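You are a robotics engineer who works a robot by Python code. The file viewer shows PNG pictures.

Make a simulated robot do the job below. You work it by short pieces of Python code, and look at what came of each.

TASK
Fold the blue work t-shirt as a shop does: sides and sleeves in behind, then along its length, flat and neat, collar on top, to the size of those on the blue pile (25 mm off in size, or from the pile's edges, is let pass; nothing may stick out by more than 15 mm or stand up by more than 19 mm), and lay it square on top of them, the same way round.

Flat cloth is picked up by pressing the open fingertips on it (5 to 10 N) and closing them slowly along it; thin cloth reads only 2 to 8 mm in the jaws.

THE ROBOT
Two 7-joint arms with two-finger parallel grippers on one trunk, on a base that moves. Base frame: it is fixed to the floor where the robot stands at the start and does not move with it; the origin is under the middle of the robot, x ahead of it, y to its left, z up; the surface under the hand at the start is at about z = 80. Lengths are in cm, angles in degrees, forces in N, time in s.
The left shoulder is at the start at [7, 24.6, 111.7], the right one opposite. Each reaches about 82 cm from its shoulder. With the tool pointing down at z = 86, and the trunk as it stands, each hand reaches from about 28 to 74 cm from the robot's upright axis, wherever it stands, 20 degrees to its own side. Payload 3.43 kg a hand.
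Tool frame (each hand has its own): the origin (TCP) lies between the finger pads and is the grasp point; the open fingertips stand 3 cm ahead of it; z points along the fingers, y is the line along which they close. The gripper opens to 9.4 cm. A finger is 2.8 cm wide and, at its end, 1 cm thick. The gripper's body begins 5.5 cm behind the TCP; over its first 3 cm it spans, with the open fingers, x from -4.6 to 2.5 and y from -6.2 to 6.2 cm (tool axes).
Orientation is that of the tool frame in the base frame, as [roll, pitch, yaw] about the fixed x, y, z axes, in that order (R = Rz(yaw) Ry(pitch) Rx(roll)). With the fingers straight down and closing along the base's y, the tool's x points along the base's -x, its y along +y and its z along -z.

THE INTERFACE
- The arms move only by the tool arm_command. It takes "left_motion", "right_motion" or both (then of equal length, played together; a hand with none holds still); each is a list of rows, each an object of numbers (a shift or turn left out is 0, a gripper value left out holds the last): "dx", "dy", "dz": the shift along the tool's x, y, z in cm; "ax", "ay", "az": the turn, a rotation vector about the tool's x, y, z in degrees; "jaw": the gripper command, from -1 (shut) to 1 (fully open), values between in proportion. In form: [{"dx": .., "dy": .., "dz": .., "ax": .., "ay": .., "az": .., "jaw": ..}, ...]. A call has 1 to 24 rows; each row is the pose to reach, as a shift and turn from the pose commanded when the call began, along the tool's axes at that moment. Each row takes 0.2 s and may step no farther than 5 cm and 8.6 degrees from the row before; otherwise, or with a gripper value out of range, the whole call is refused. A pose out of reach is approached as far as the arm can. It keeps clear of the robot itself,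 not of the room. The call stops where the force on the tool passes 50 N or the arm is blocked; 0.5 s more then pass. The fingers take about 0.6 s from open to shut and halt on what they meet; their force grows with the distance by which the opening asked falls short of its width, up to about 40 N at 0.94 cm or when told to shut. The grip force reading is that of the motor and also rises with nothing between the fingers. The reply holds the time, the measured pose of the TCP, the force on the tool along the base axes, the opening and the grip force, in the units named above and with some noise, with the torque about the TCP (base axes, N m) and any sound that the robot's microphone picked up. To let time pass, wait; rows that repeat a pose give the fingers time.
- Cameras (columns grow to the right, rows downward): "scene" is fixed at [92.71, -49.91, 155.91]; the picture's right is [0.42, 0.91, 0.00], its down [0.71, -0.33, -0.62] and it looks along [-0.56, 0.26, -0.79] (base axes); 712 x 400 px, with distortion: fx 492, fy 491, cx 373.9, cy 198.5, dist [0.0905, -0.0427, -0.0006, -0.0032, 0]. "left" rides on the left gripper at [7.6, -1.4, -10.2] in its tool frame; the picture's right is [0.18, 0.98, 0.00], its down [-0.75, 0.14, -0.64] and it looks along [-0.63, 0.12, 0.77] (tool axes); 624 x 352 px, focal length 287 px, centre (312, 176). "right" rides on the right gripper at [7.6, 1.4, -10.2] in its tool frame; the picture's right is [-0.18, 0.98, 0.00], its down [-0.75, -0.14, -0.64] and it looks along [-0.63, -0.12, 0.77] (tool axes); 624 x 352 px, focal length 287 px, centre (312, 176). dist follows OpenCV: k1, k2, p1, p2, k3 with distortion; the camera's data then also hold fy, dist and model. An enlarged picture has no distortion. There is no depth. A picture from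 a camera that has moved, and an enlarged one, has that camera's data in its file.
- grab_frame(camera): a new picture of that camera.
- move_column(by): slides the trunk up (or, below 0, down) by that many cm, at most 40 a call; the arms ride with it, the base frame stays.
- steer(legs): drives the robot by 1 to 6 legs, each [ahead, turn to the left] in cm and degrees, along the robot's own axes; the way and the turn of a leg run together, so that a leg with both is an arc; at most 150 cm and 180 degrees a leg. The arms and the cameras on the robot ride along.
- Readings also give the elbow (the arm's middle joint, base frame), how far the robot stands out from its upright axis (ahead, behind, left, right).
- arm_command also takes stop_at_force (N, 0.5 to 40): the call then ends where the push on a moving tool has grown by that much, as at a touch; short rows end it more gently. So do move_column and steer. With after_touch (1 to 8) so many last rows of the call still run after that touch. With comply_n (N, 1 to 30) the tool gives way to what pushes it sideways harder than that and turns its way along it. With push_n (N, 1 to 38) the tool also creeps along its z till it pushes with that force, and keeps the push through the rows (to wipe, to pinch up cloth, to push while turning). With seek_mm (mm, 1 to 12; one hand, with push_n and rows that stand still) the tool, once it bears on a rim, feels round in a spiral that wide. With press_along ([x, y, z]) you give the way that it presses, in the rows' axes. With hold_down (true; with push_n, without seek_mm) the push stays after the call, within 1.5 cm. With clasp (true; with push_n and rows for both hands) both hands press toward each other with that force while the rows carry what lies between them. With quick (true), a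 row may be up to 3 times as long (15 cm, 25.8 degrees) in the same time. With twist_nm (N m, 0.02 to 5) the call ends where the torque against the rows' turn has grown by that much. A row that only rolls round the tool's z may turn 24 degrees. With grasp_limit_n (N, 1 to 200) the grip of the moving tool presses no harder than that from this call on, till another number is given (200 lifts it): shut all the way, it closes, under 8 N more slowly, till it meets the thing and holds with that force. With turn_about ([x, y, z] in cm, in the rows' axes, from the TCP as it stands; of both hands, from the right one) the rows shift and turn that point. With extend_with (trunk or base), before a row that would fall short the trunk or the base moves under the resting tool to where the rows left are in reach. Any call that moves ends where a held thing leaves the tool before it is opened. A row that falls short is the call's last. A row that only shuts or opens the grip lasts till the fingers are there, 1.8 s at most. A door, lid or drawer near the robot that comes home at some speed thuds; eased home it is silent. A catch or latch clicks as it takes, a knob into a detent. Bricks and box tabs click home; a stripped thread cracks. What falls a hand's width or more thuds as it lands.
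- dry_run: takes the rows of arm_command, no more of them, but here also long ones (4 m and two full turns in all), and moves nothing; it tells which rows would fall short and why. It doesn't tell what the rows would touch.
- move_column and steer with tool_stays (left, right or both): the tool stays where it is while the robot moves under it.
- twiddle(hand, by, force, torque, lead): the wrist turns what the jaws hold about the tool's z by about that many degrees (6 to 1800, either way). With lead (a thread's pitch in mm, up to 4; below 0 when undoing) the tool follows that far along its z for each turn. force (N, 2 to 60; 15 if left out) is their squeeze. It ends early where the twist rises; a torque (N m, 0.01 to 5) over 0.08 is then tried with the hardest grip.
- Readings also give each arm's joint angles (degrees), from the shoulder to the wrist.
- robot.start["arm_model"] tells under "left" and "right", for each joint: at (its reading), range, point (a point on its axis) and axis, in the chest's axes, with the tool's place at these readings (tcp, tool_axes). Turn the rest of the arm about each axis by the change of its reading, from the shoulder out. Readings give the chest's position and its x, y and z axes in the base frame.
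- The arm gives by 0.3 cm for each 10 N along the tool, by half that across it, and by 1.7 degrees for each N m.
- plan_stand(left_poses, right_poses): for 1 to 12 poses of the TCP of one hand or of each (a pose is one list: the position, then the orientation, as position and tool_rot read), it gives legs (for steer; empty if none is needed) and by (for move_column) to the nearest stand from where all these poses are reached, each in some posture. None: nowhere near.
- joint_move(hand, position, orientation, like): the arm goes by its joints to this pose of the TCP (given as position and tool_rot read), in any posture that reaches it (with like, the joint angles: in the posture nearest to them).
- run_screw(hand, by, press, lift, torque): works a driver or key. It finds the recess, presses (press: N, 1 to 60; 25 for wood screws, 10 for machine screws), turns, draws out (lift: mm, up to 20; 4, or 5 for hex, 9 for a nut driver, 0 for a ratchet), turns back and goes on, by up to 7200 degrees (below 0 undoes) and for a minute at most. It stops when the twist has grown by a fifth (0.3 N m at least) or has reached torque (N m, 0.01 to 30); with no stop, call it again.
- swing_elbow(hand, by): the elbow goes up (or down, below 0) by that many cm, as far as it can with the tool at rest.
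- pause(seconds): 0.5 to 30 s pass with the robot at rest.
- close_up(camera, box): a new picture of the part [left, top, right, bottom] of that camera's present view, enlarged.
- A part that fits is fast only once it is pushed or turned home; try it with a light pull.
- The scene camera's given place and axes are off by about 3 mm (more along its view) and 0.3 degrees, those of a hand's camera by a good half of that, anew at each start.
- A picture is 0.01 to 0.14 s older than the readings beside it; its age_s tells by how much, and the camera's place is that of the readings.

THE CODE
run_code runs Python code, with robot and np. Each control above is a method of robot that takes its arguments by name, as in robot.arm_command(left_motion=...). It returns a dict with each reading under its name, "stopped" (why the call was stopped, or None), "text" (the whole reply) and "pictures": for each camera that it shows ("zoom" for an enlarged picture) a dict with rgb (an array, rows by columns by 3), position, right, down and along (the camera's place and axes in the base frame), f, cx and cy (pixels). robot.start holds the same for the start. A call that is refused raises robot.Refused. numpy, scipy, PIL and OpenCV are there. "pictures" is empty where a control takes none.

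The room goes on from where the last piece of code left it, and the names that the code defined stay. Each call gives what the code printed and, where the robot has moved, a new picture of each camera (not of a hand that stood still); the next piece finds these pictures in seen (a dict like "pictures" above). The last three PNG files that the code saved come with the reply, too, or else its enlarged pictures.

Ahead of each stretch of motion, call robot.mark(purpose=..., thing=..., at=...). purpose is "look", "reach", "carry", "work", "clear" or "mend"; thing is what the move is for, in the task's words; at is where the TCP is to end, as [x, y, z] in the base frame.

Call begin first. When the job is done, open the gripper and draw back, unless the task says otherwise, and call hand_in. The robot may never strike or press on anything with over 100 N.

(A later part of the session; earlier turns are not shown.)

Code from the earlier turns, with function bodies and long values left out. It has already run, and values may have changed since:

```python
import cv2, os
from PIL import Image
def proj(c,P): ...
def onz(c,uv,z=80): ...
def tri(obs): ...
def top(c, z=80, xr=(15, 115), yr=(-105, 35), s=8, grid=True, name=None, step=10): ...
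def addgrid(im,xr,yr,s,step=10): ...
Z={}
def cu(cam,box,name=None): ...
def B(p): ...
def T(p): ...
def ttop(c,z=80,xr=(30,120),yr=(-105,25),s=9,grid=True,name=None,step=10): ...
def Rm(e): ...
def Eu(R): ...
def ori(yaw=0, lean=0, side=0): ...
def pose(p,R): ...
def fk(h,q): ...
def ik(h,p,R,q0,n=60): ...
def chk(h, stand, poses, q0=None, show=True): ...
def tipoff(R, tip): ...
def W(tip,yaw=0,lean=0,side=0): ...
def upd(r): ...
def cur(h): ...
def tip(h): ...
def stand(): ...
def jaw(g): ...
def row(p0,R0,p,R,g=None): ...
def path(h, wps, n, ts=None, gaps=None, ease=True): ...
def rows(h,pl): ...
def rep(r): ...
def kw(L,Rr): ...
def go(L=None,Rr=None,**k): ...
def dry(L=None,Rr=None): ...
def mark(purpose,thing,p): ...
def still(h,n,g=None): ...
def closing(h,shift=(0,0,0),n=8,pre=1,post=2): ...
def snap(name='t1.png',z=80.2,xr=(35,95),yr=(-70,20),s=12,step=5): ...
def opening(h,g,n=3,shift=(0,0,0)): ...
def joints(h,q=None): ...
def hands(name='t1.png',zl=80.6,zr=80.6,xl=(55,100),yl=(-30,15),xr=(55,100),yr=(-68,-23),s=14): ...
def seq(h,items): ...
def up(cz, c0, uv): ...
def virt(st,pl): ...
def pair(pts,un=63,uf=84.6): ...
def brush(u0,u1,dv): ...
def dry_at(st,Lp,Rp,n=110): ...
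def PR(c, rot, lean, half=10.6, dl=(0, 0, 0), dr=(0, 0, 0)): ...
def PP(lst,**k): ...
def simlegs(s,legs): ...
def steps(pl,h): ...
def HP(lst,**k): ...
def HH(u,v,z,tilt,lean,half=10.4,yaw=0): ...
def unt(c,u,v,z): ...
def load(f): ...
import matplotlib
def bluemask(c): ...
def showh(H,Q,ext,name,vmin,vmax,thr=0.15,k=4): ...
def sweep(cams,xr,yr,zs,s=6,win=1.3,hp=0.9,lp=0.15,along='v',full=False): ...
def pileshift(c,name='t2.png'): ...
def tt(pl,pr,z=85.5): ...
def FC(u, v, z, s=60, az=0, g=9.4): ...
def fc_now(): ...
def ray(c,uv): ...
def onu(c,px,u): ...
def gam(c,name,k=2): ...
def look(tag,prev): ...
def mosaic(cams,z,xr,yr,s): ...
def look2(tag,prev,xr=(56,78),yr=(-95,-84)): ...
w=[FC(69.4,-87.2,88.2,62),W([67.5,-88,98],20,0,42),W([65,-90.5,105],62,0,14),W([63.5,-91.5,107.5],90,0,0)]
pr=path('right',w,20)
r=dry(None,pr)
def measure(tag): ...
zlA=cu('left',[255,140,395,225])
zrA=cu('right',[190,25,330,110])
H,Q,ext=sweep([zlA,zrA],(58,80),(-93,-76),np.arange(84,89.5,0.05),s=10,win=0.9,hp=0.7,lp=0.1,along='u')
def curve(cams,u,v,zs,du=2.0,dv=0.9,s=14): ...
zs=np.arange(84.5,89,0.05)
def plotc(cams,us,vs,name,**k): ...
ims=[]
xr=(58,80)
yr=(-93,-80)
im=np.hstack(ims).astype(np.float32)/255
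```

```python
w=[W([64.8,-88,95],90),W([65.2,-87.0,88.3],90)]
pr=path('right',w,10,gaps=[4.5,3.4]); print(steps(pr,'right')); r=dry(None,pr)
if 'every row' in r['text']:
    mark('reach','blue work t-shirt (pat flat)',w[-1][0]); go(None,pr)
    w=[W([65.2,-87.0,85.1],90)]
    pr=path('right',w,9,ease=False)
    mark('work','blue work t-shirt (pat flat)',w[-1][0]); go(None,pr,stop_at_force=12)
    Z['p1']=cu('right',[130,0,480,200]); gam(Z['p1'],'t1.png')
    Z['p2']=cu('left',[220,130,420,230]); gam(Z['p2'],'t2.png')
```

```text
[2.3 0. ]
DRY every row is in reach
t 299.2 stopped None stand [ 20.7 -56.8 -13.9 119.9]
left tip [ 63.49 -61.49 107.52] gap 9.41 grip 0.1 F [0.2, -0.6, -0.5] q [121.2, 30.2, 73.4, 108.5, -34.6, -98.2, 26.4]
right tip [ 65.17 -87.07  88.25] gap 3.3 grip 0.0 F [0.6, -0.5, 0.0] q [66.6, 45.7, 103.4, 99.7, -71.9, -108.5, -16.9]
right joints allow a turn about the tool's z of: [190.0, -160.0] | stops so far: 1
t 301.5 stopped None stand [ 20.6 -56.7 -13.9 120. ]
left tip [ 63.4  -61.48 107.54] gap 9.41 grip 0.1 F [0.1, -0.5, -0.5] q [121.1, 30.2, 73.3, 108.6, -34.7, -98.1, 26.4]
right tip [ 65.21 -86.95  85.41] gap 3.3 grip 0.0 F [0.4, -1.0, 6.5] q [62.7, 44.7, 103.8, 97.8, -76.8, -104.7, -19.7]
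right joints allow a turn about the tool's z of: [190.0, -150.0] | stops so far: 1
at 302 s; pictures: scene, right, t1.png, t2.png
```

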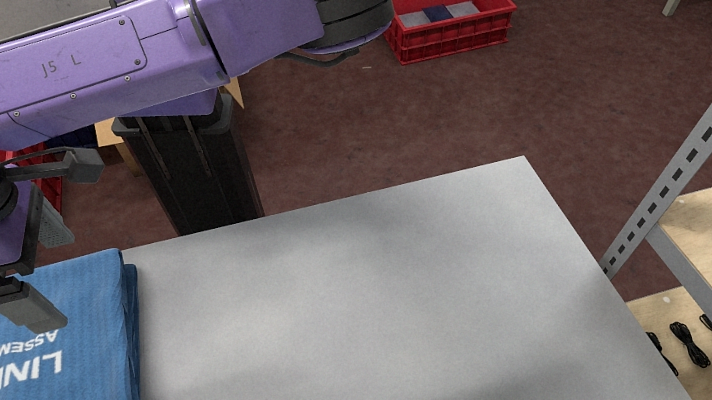

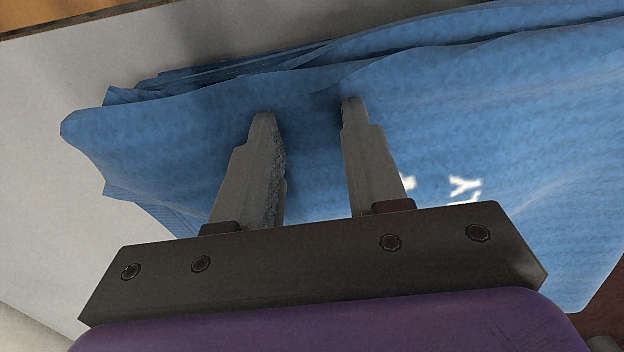

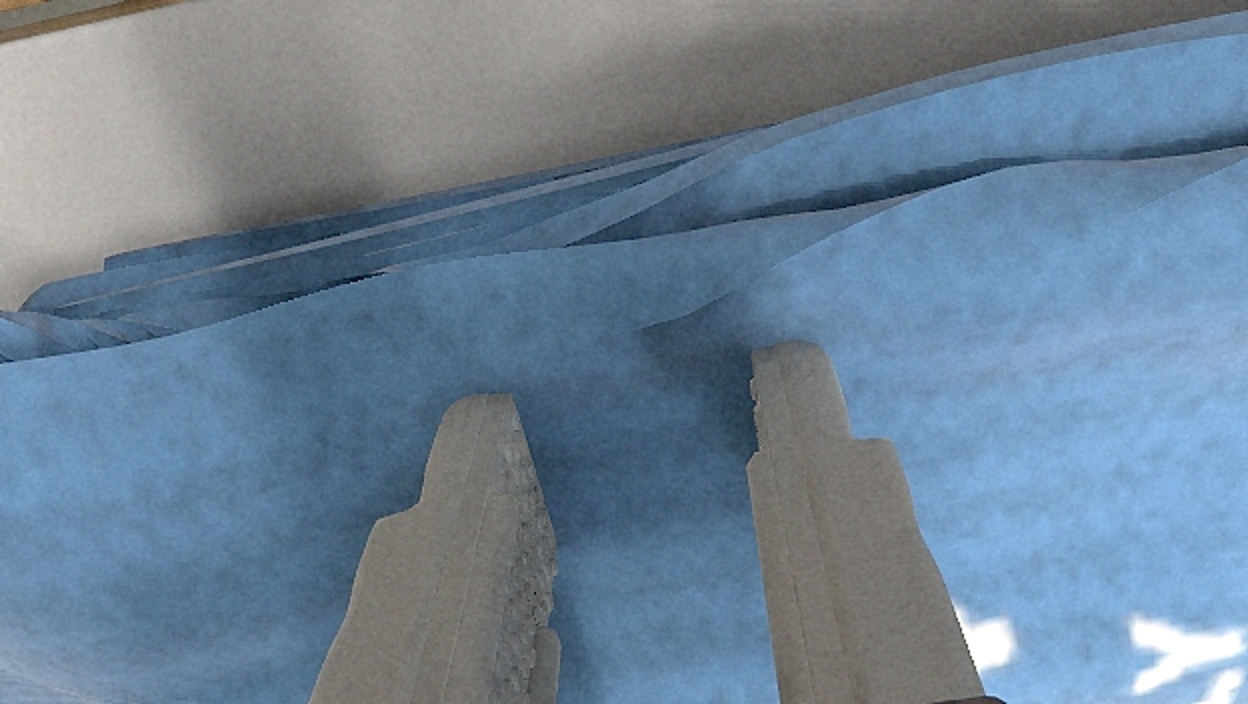

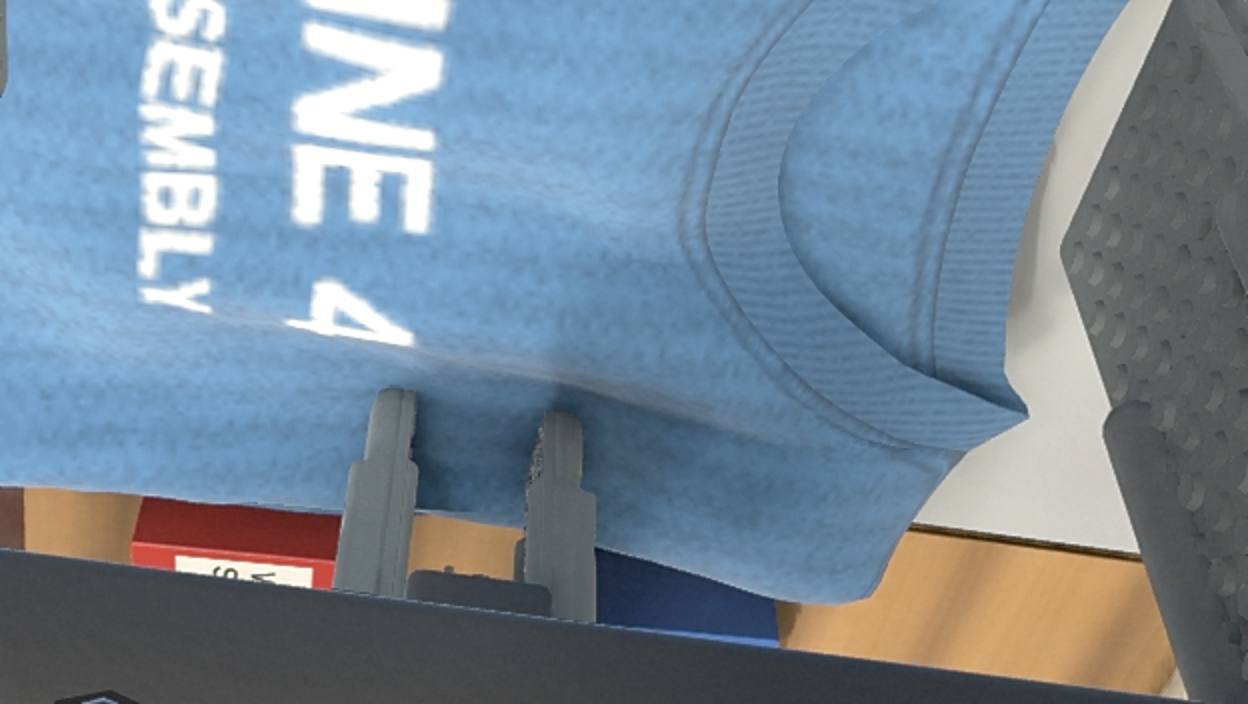

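```python
w=[W([65.2,-87.85,85.15],90)]
pr=path('right',w,4,ease=False)
mark('work','blue work t-shirt (smooth flat)',w[-1][0]); go(None,pr,stop_at_force=8)
Z['p3']=cu('right',[130,0,480,200]); Z['p4']=cu('left',[220,130,420,230])
w=[W([65.2,-87.8,89.5],90),W([63.5,-91.5,107.5],90,0,0)]
pr=path('right',w,13,ts=[4.5,13],gaps=[3.4,9.4]); print(steps(pr,'right'))
mark('clear','blue work t-shirt',w[-1][0]); go(None,pr); measure('19')
```

```text
t 303.0 stopped None stand [ 20.7 -56.7 -13.9 120. ]
left tip [ 63.44 -61.42 107.54] gap 9.41 grip 0.1 F [0.3, -0.6, -0.7] q [121.1, 30.2, 73.3, 108.6, -34.7, -98.1, 26.4]
right tip [ 65.26 -87.68  85.1 ] gap 3.3 grip 0.2 F [1.1, 1.9, 4.9] q [62.5, 45.5, 103.8, 97.2, -77.0, -103.7, -21.4]
right joints allow a turn about the tool's z of: [190.0, -150.0] | stops so far: 1
[2.6 0.1]
t 306.7 stopped None stand [ 20.7 -56.8 -13.9 120.1]
left tip [ 63.48 -61.5  107.52] gap 9.41 grip 0.0 F [0.3, -0.3, 0.1] q [121.0, 30.2, 73.3, 108.6, -34.8, -98.1, 26.4]
right tip [ 63.55 -91.59 107.31] gap 9.41 grip 0.0 F [-0.1, 0.3, -0.2] q [89.8, 52.8, 105.1, 101.9, -38.1, -133.1, -5.2]
right joints allow a turn about the tool's z of: [270.0, -190.0] | stops so far: 1
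at 307 s; pictures: scene, right, t1.png, t2.png, t3.png
```

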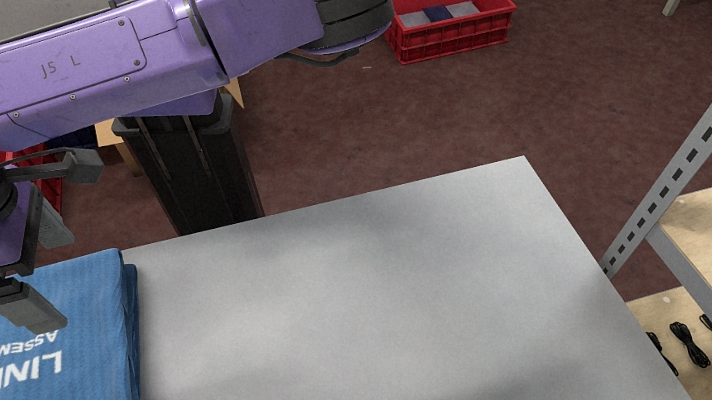

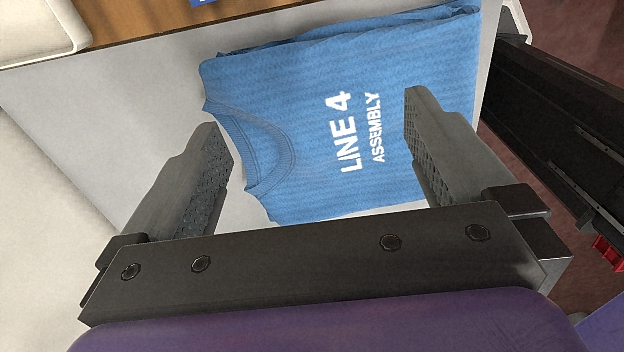

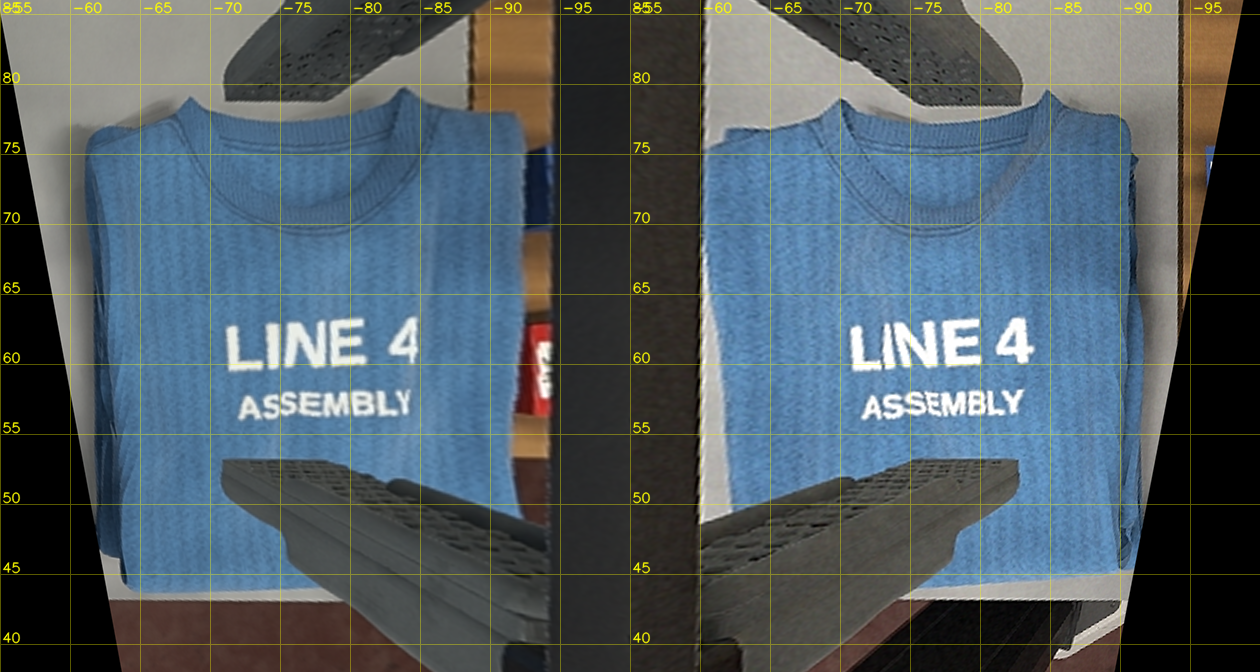

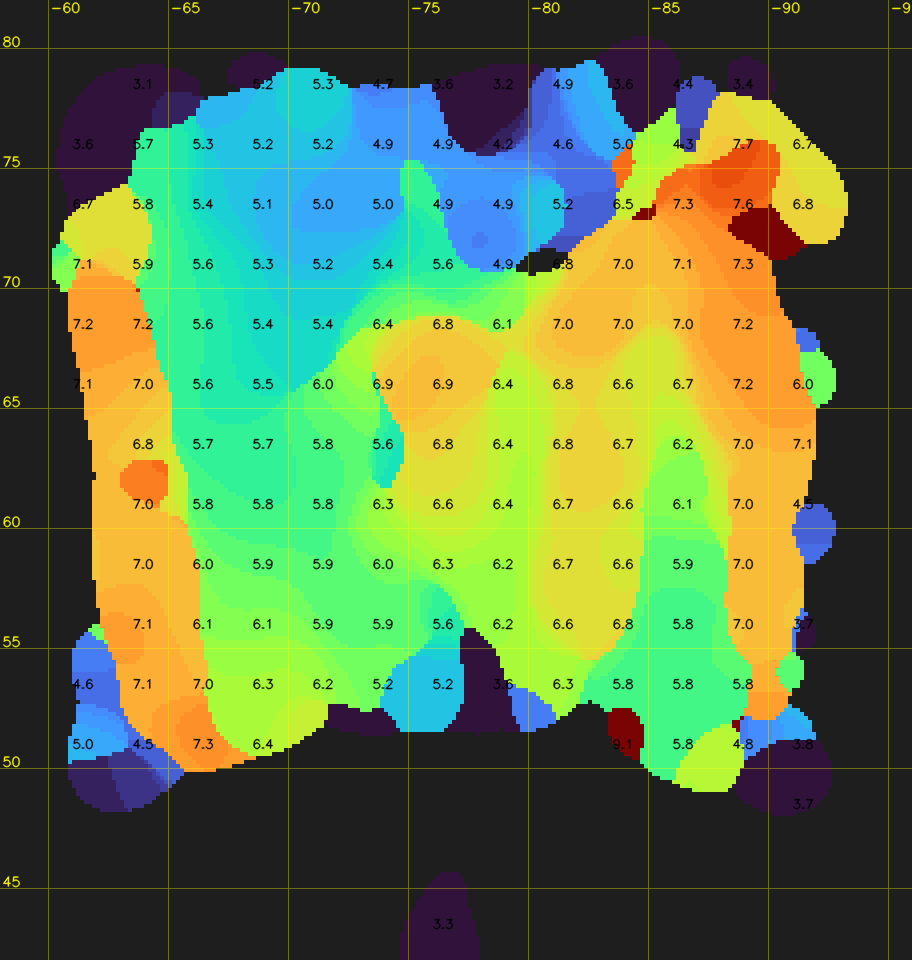

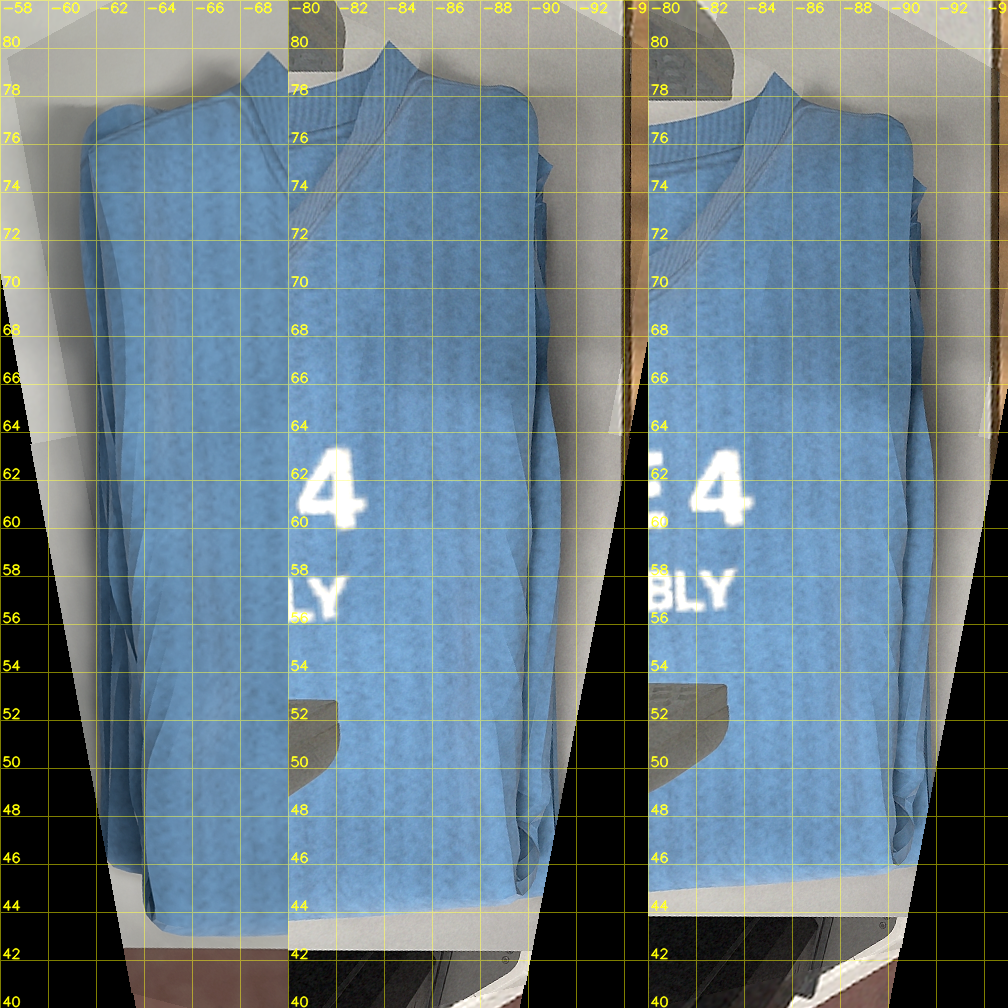

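```python
zlA=cu('left',[255,135,395,225]); zrA=cu('right',[190,35,340,130])
plotc([zlA,zrA],(75,72.5,70,66.5),(-84,-85.6,-87,-88.3,-89.4),'t2.png',du=1.5,dv=0.8)
# outline in the pile's axes
th=np.radians(2.3); c0=np.array([60,-76.8])
def pf(u,v):
    d=np.array([u,v])-c0; return np.round([d[0]*np.cos(th)+d[1]*np.sin(th),-d[0]*np.sin(th)+d[1]*np.cos(th)],1)
for n,p in dict(left_low=(73,-61.4),left_top=(75.3,-61.6),right_hem=(75,-91.0),right_low=(62,-91.3),right_top=(75,-90.95),neckL=(79.2,-68.9),neckR=(79.7,-84.6),foldL=(43.3,-66),foldR=(44.5,-88)).items(): print(n,pf(*p))
a=addgrid(mosaic(Z['L19'],85.5,(40,83),(-77,-58),20),(40,83),(-77,-58),20,5); b=addgrid(mosaic(Z['R19'],85.5,(40,83),(-96,-77),20),(40,83),(-96,-77),20,5)
Image.fromarray(np.hstack([a,b])).save('t1.png')
cs19=cu('scene',[0,225,260,400]); gam(cs19,'t3.png')
```

```text
left_low [13.6 14.9]
left_top [15.9 14.6]
right_hem [ 14.4 -14.8]
right_low [  1.4 -14.6]
right_top [ 14.4 -14.7]
neckL [19.5  7.1]
neckR [19.4 -8.6]
foldL [-16.3  11.5]
foldR [-15.9 -10.6]
at 307 s; pictures: t2.png, t1.png, t3.png
```

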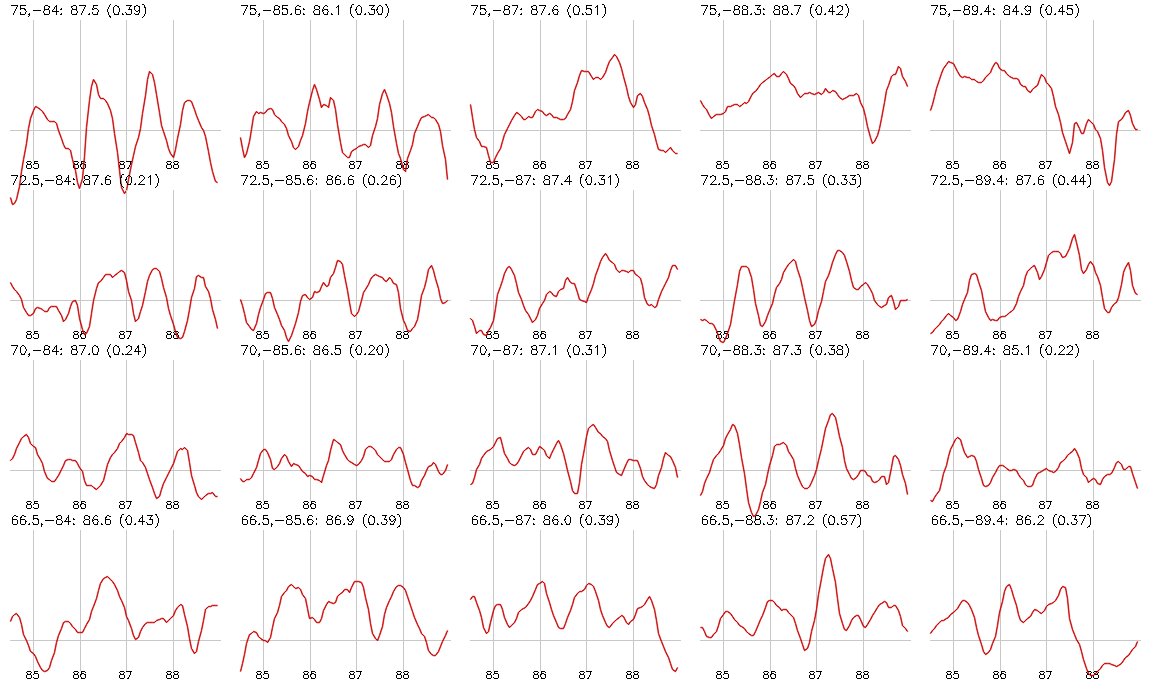

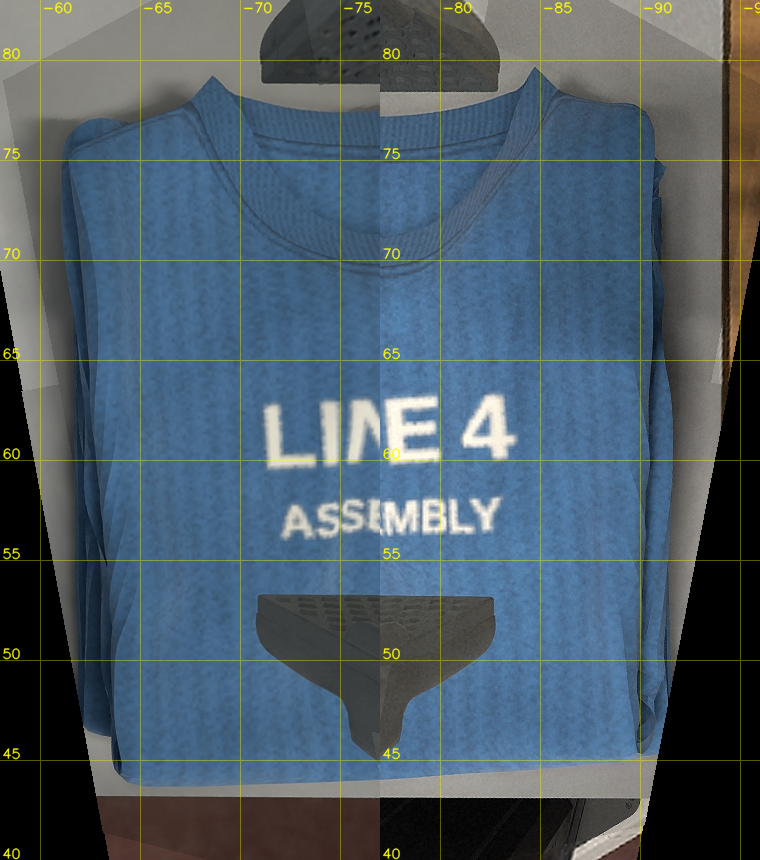

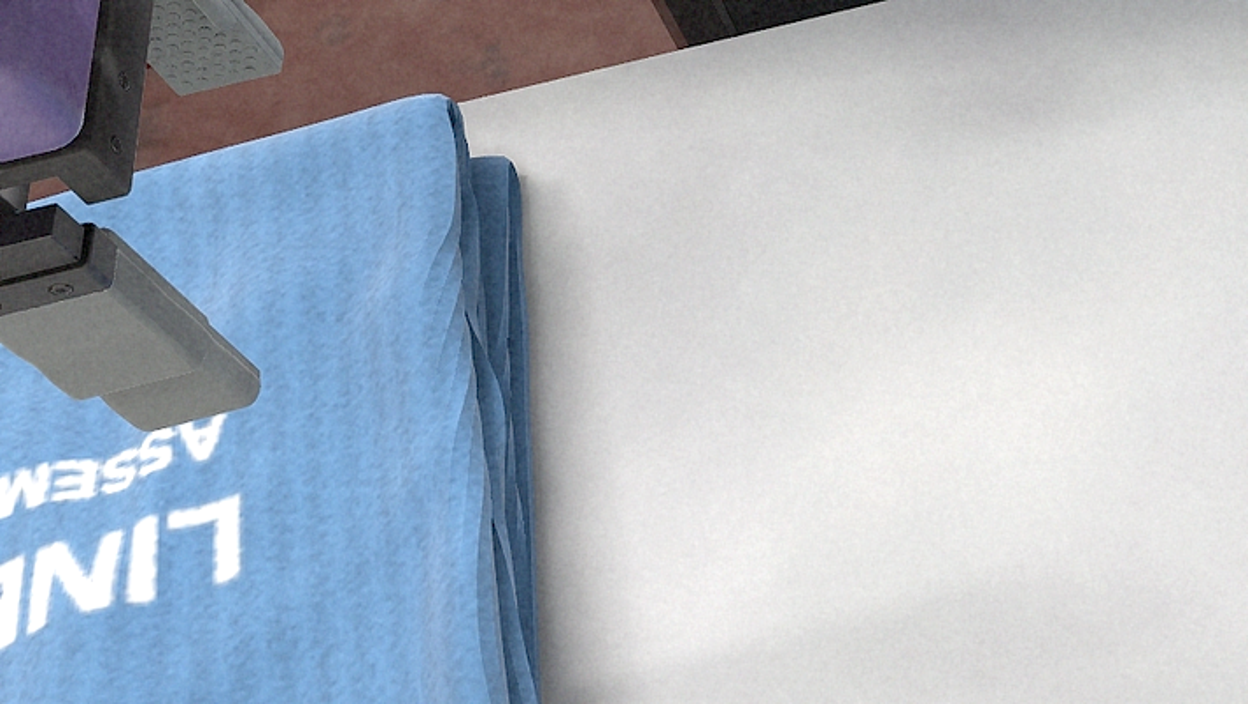

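Request:
hand_in()

```text
Handed in.
```

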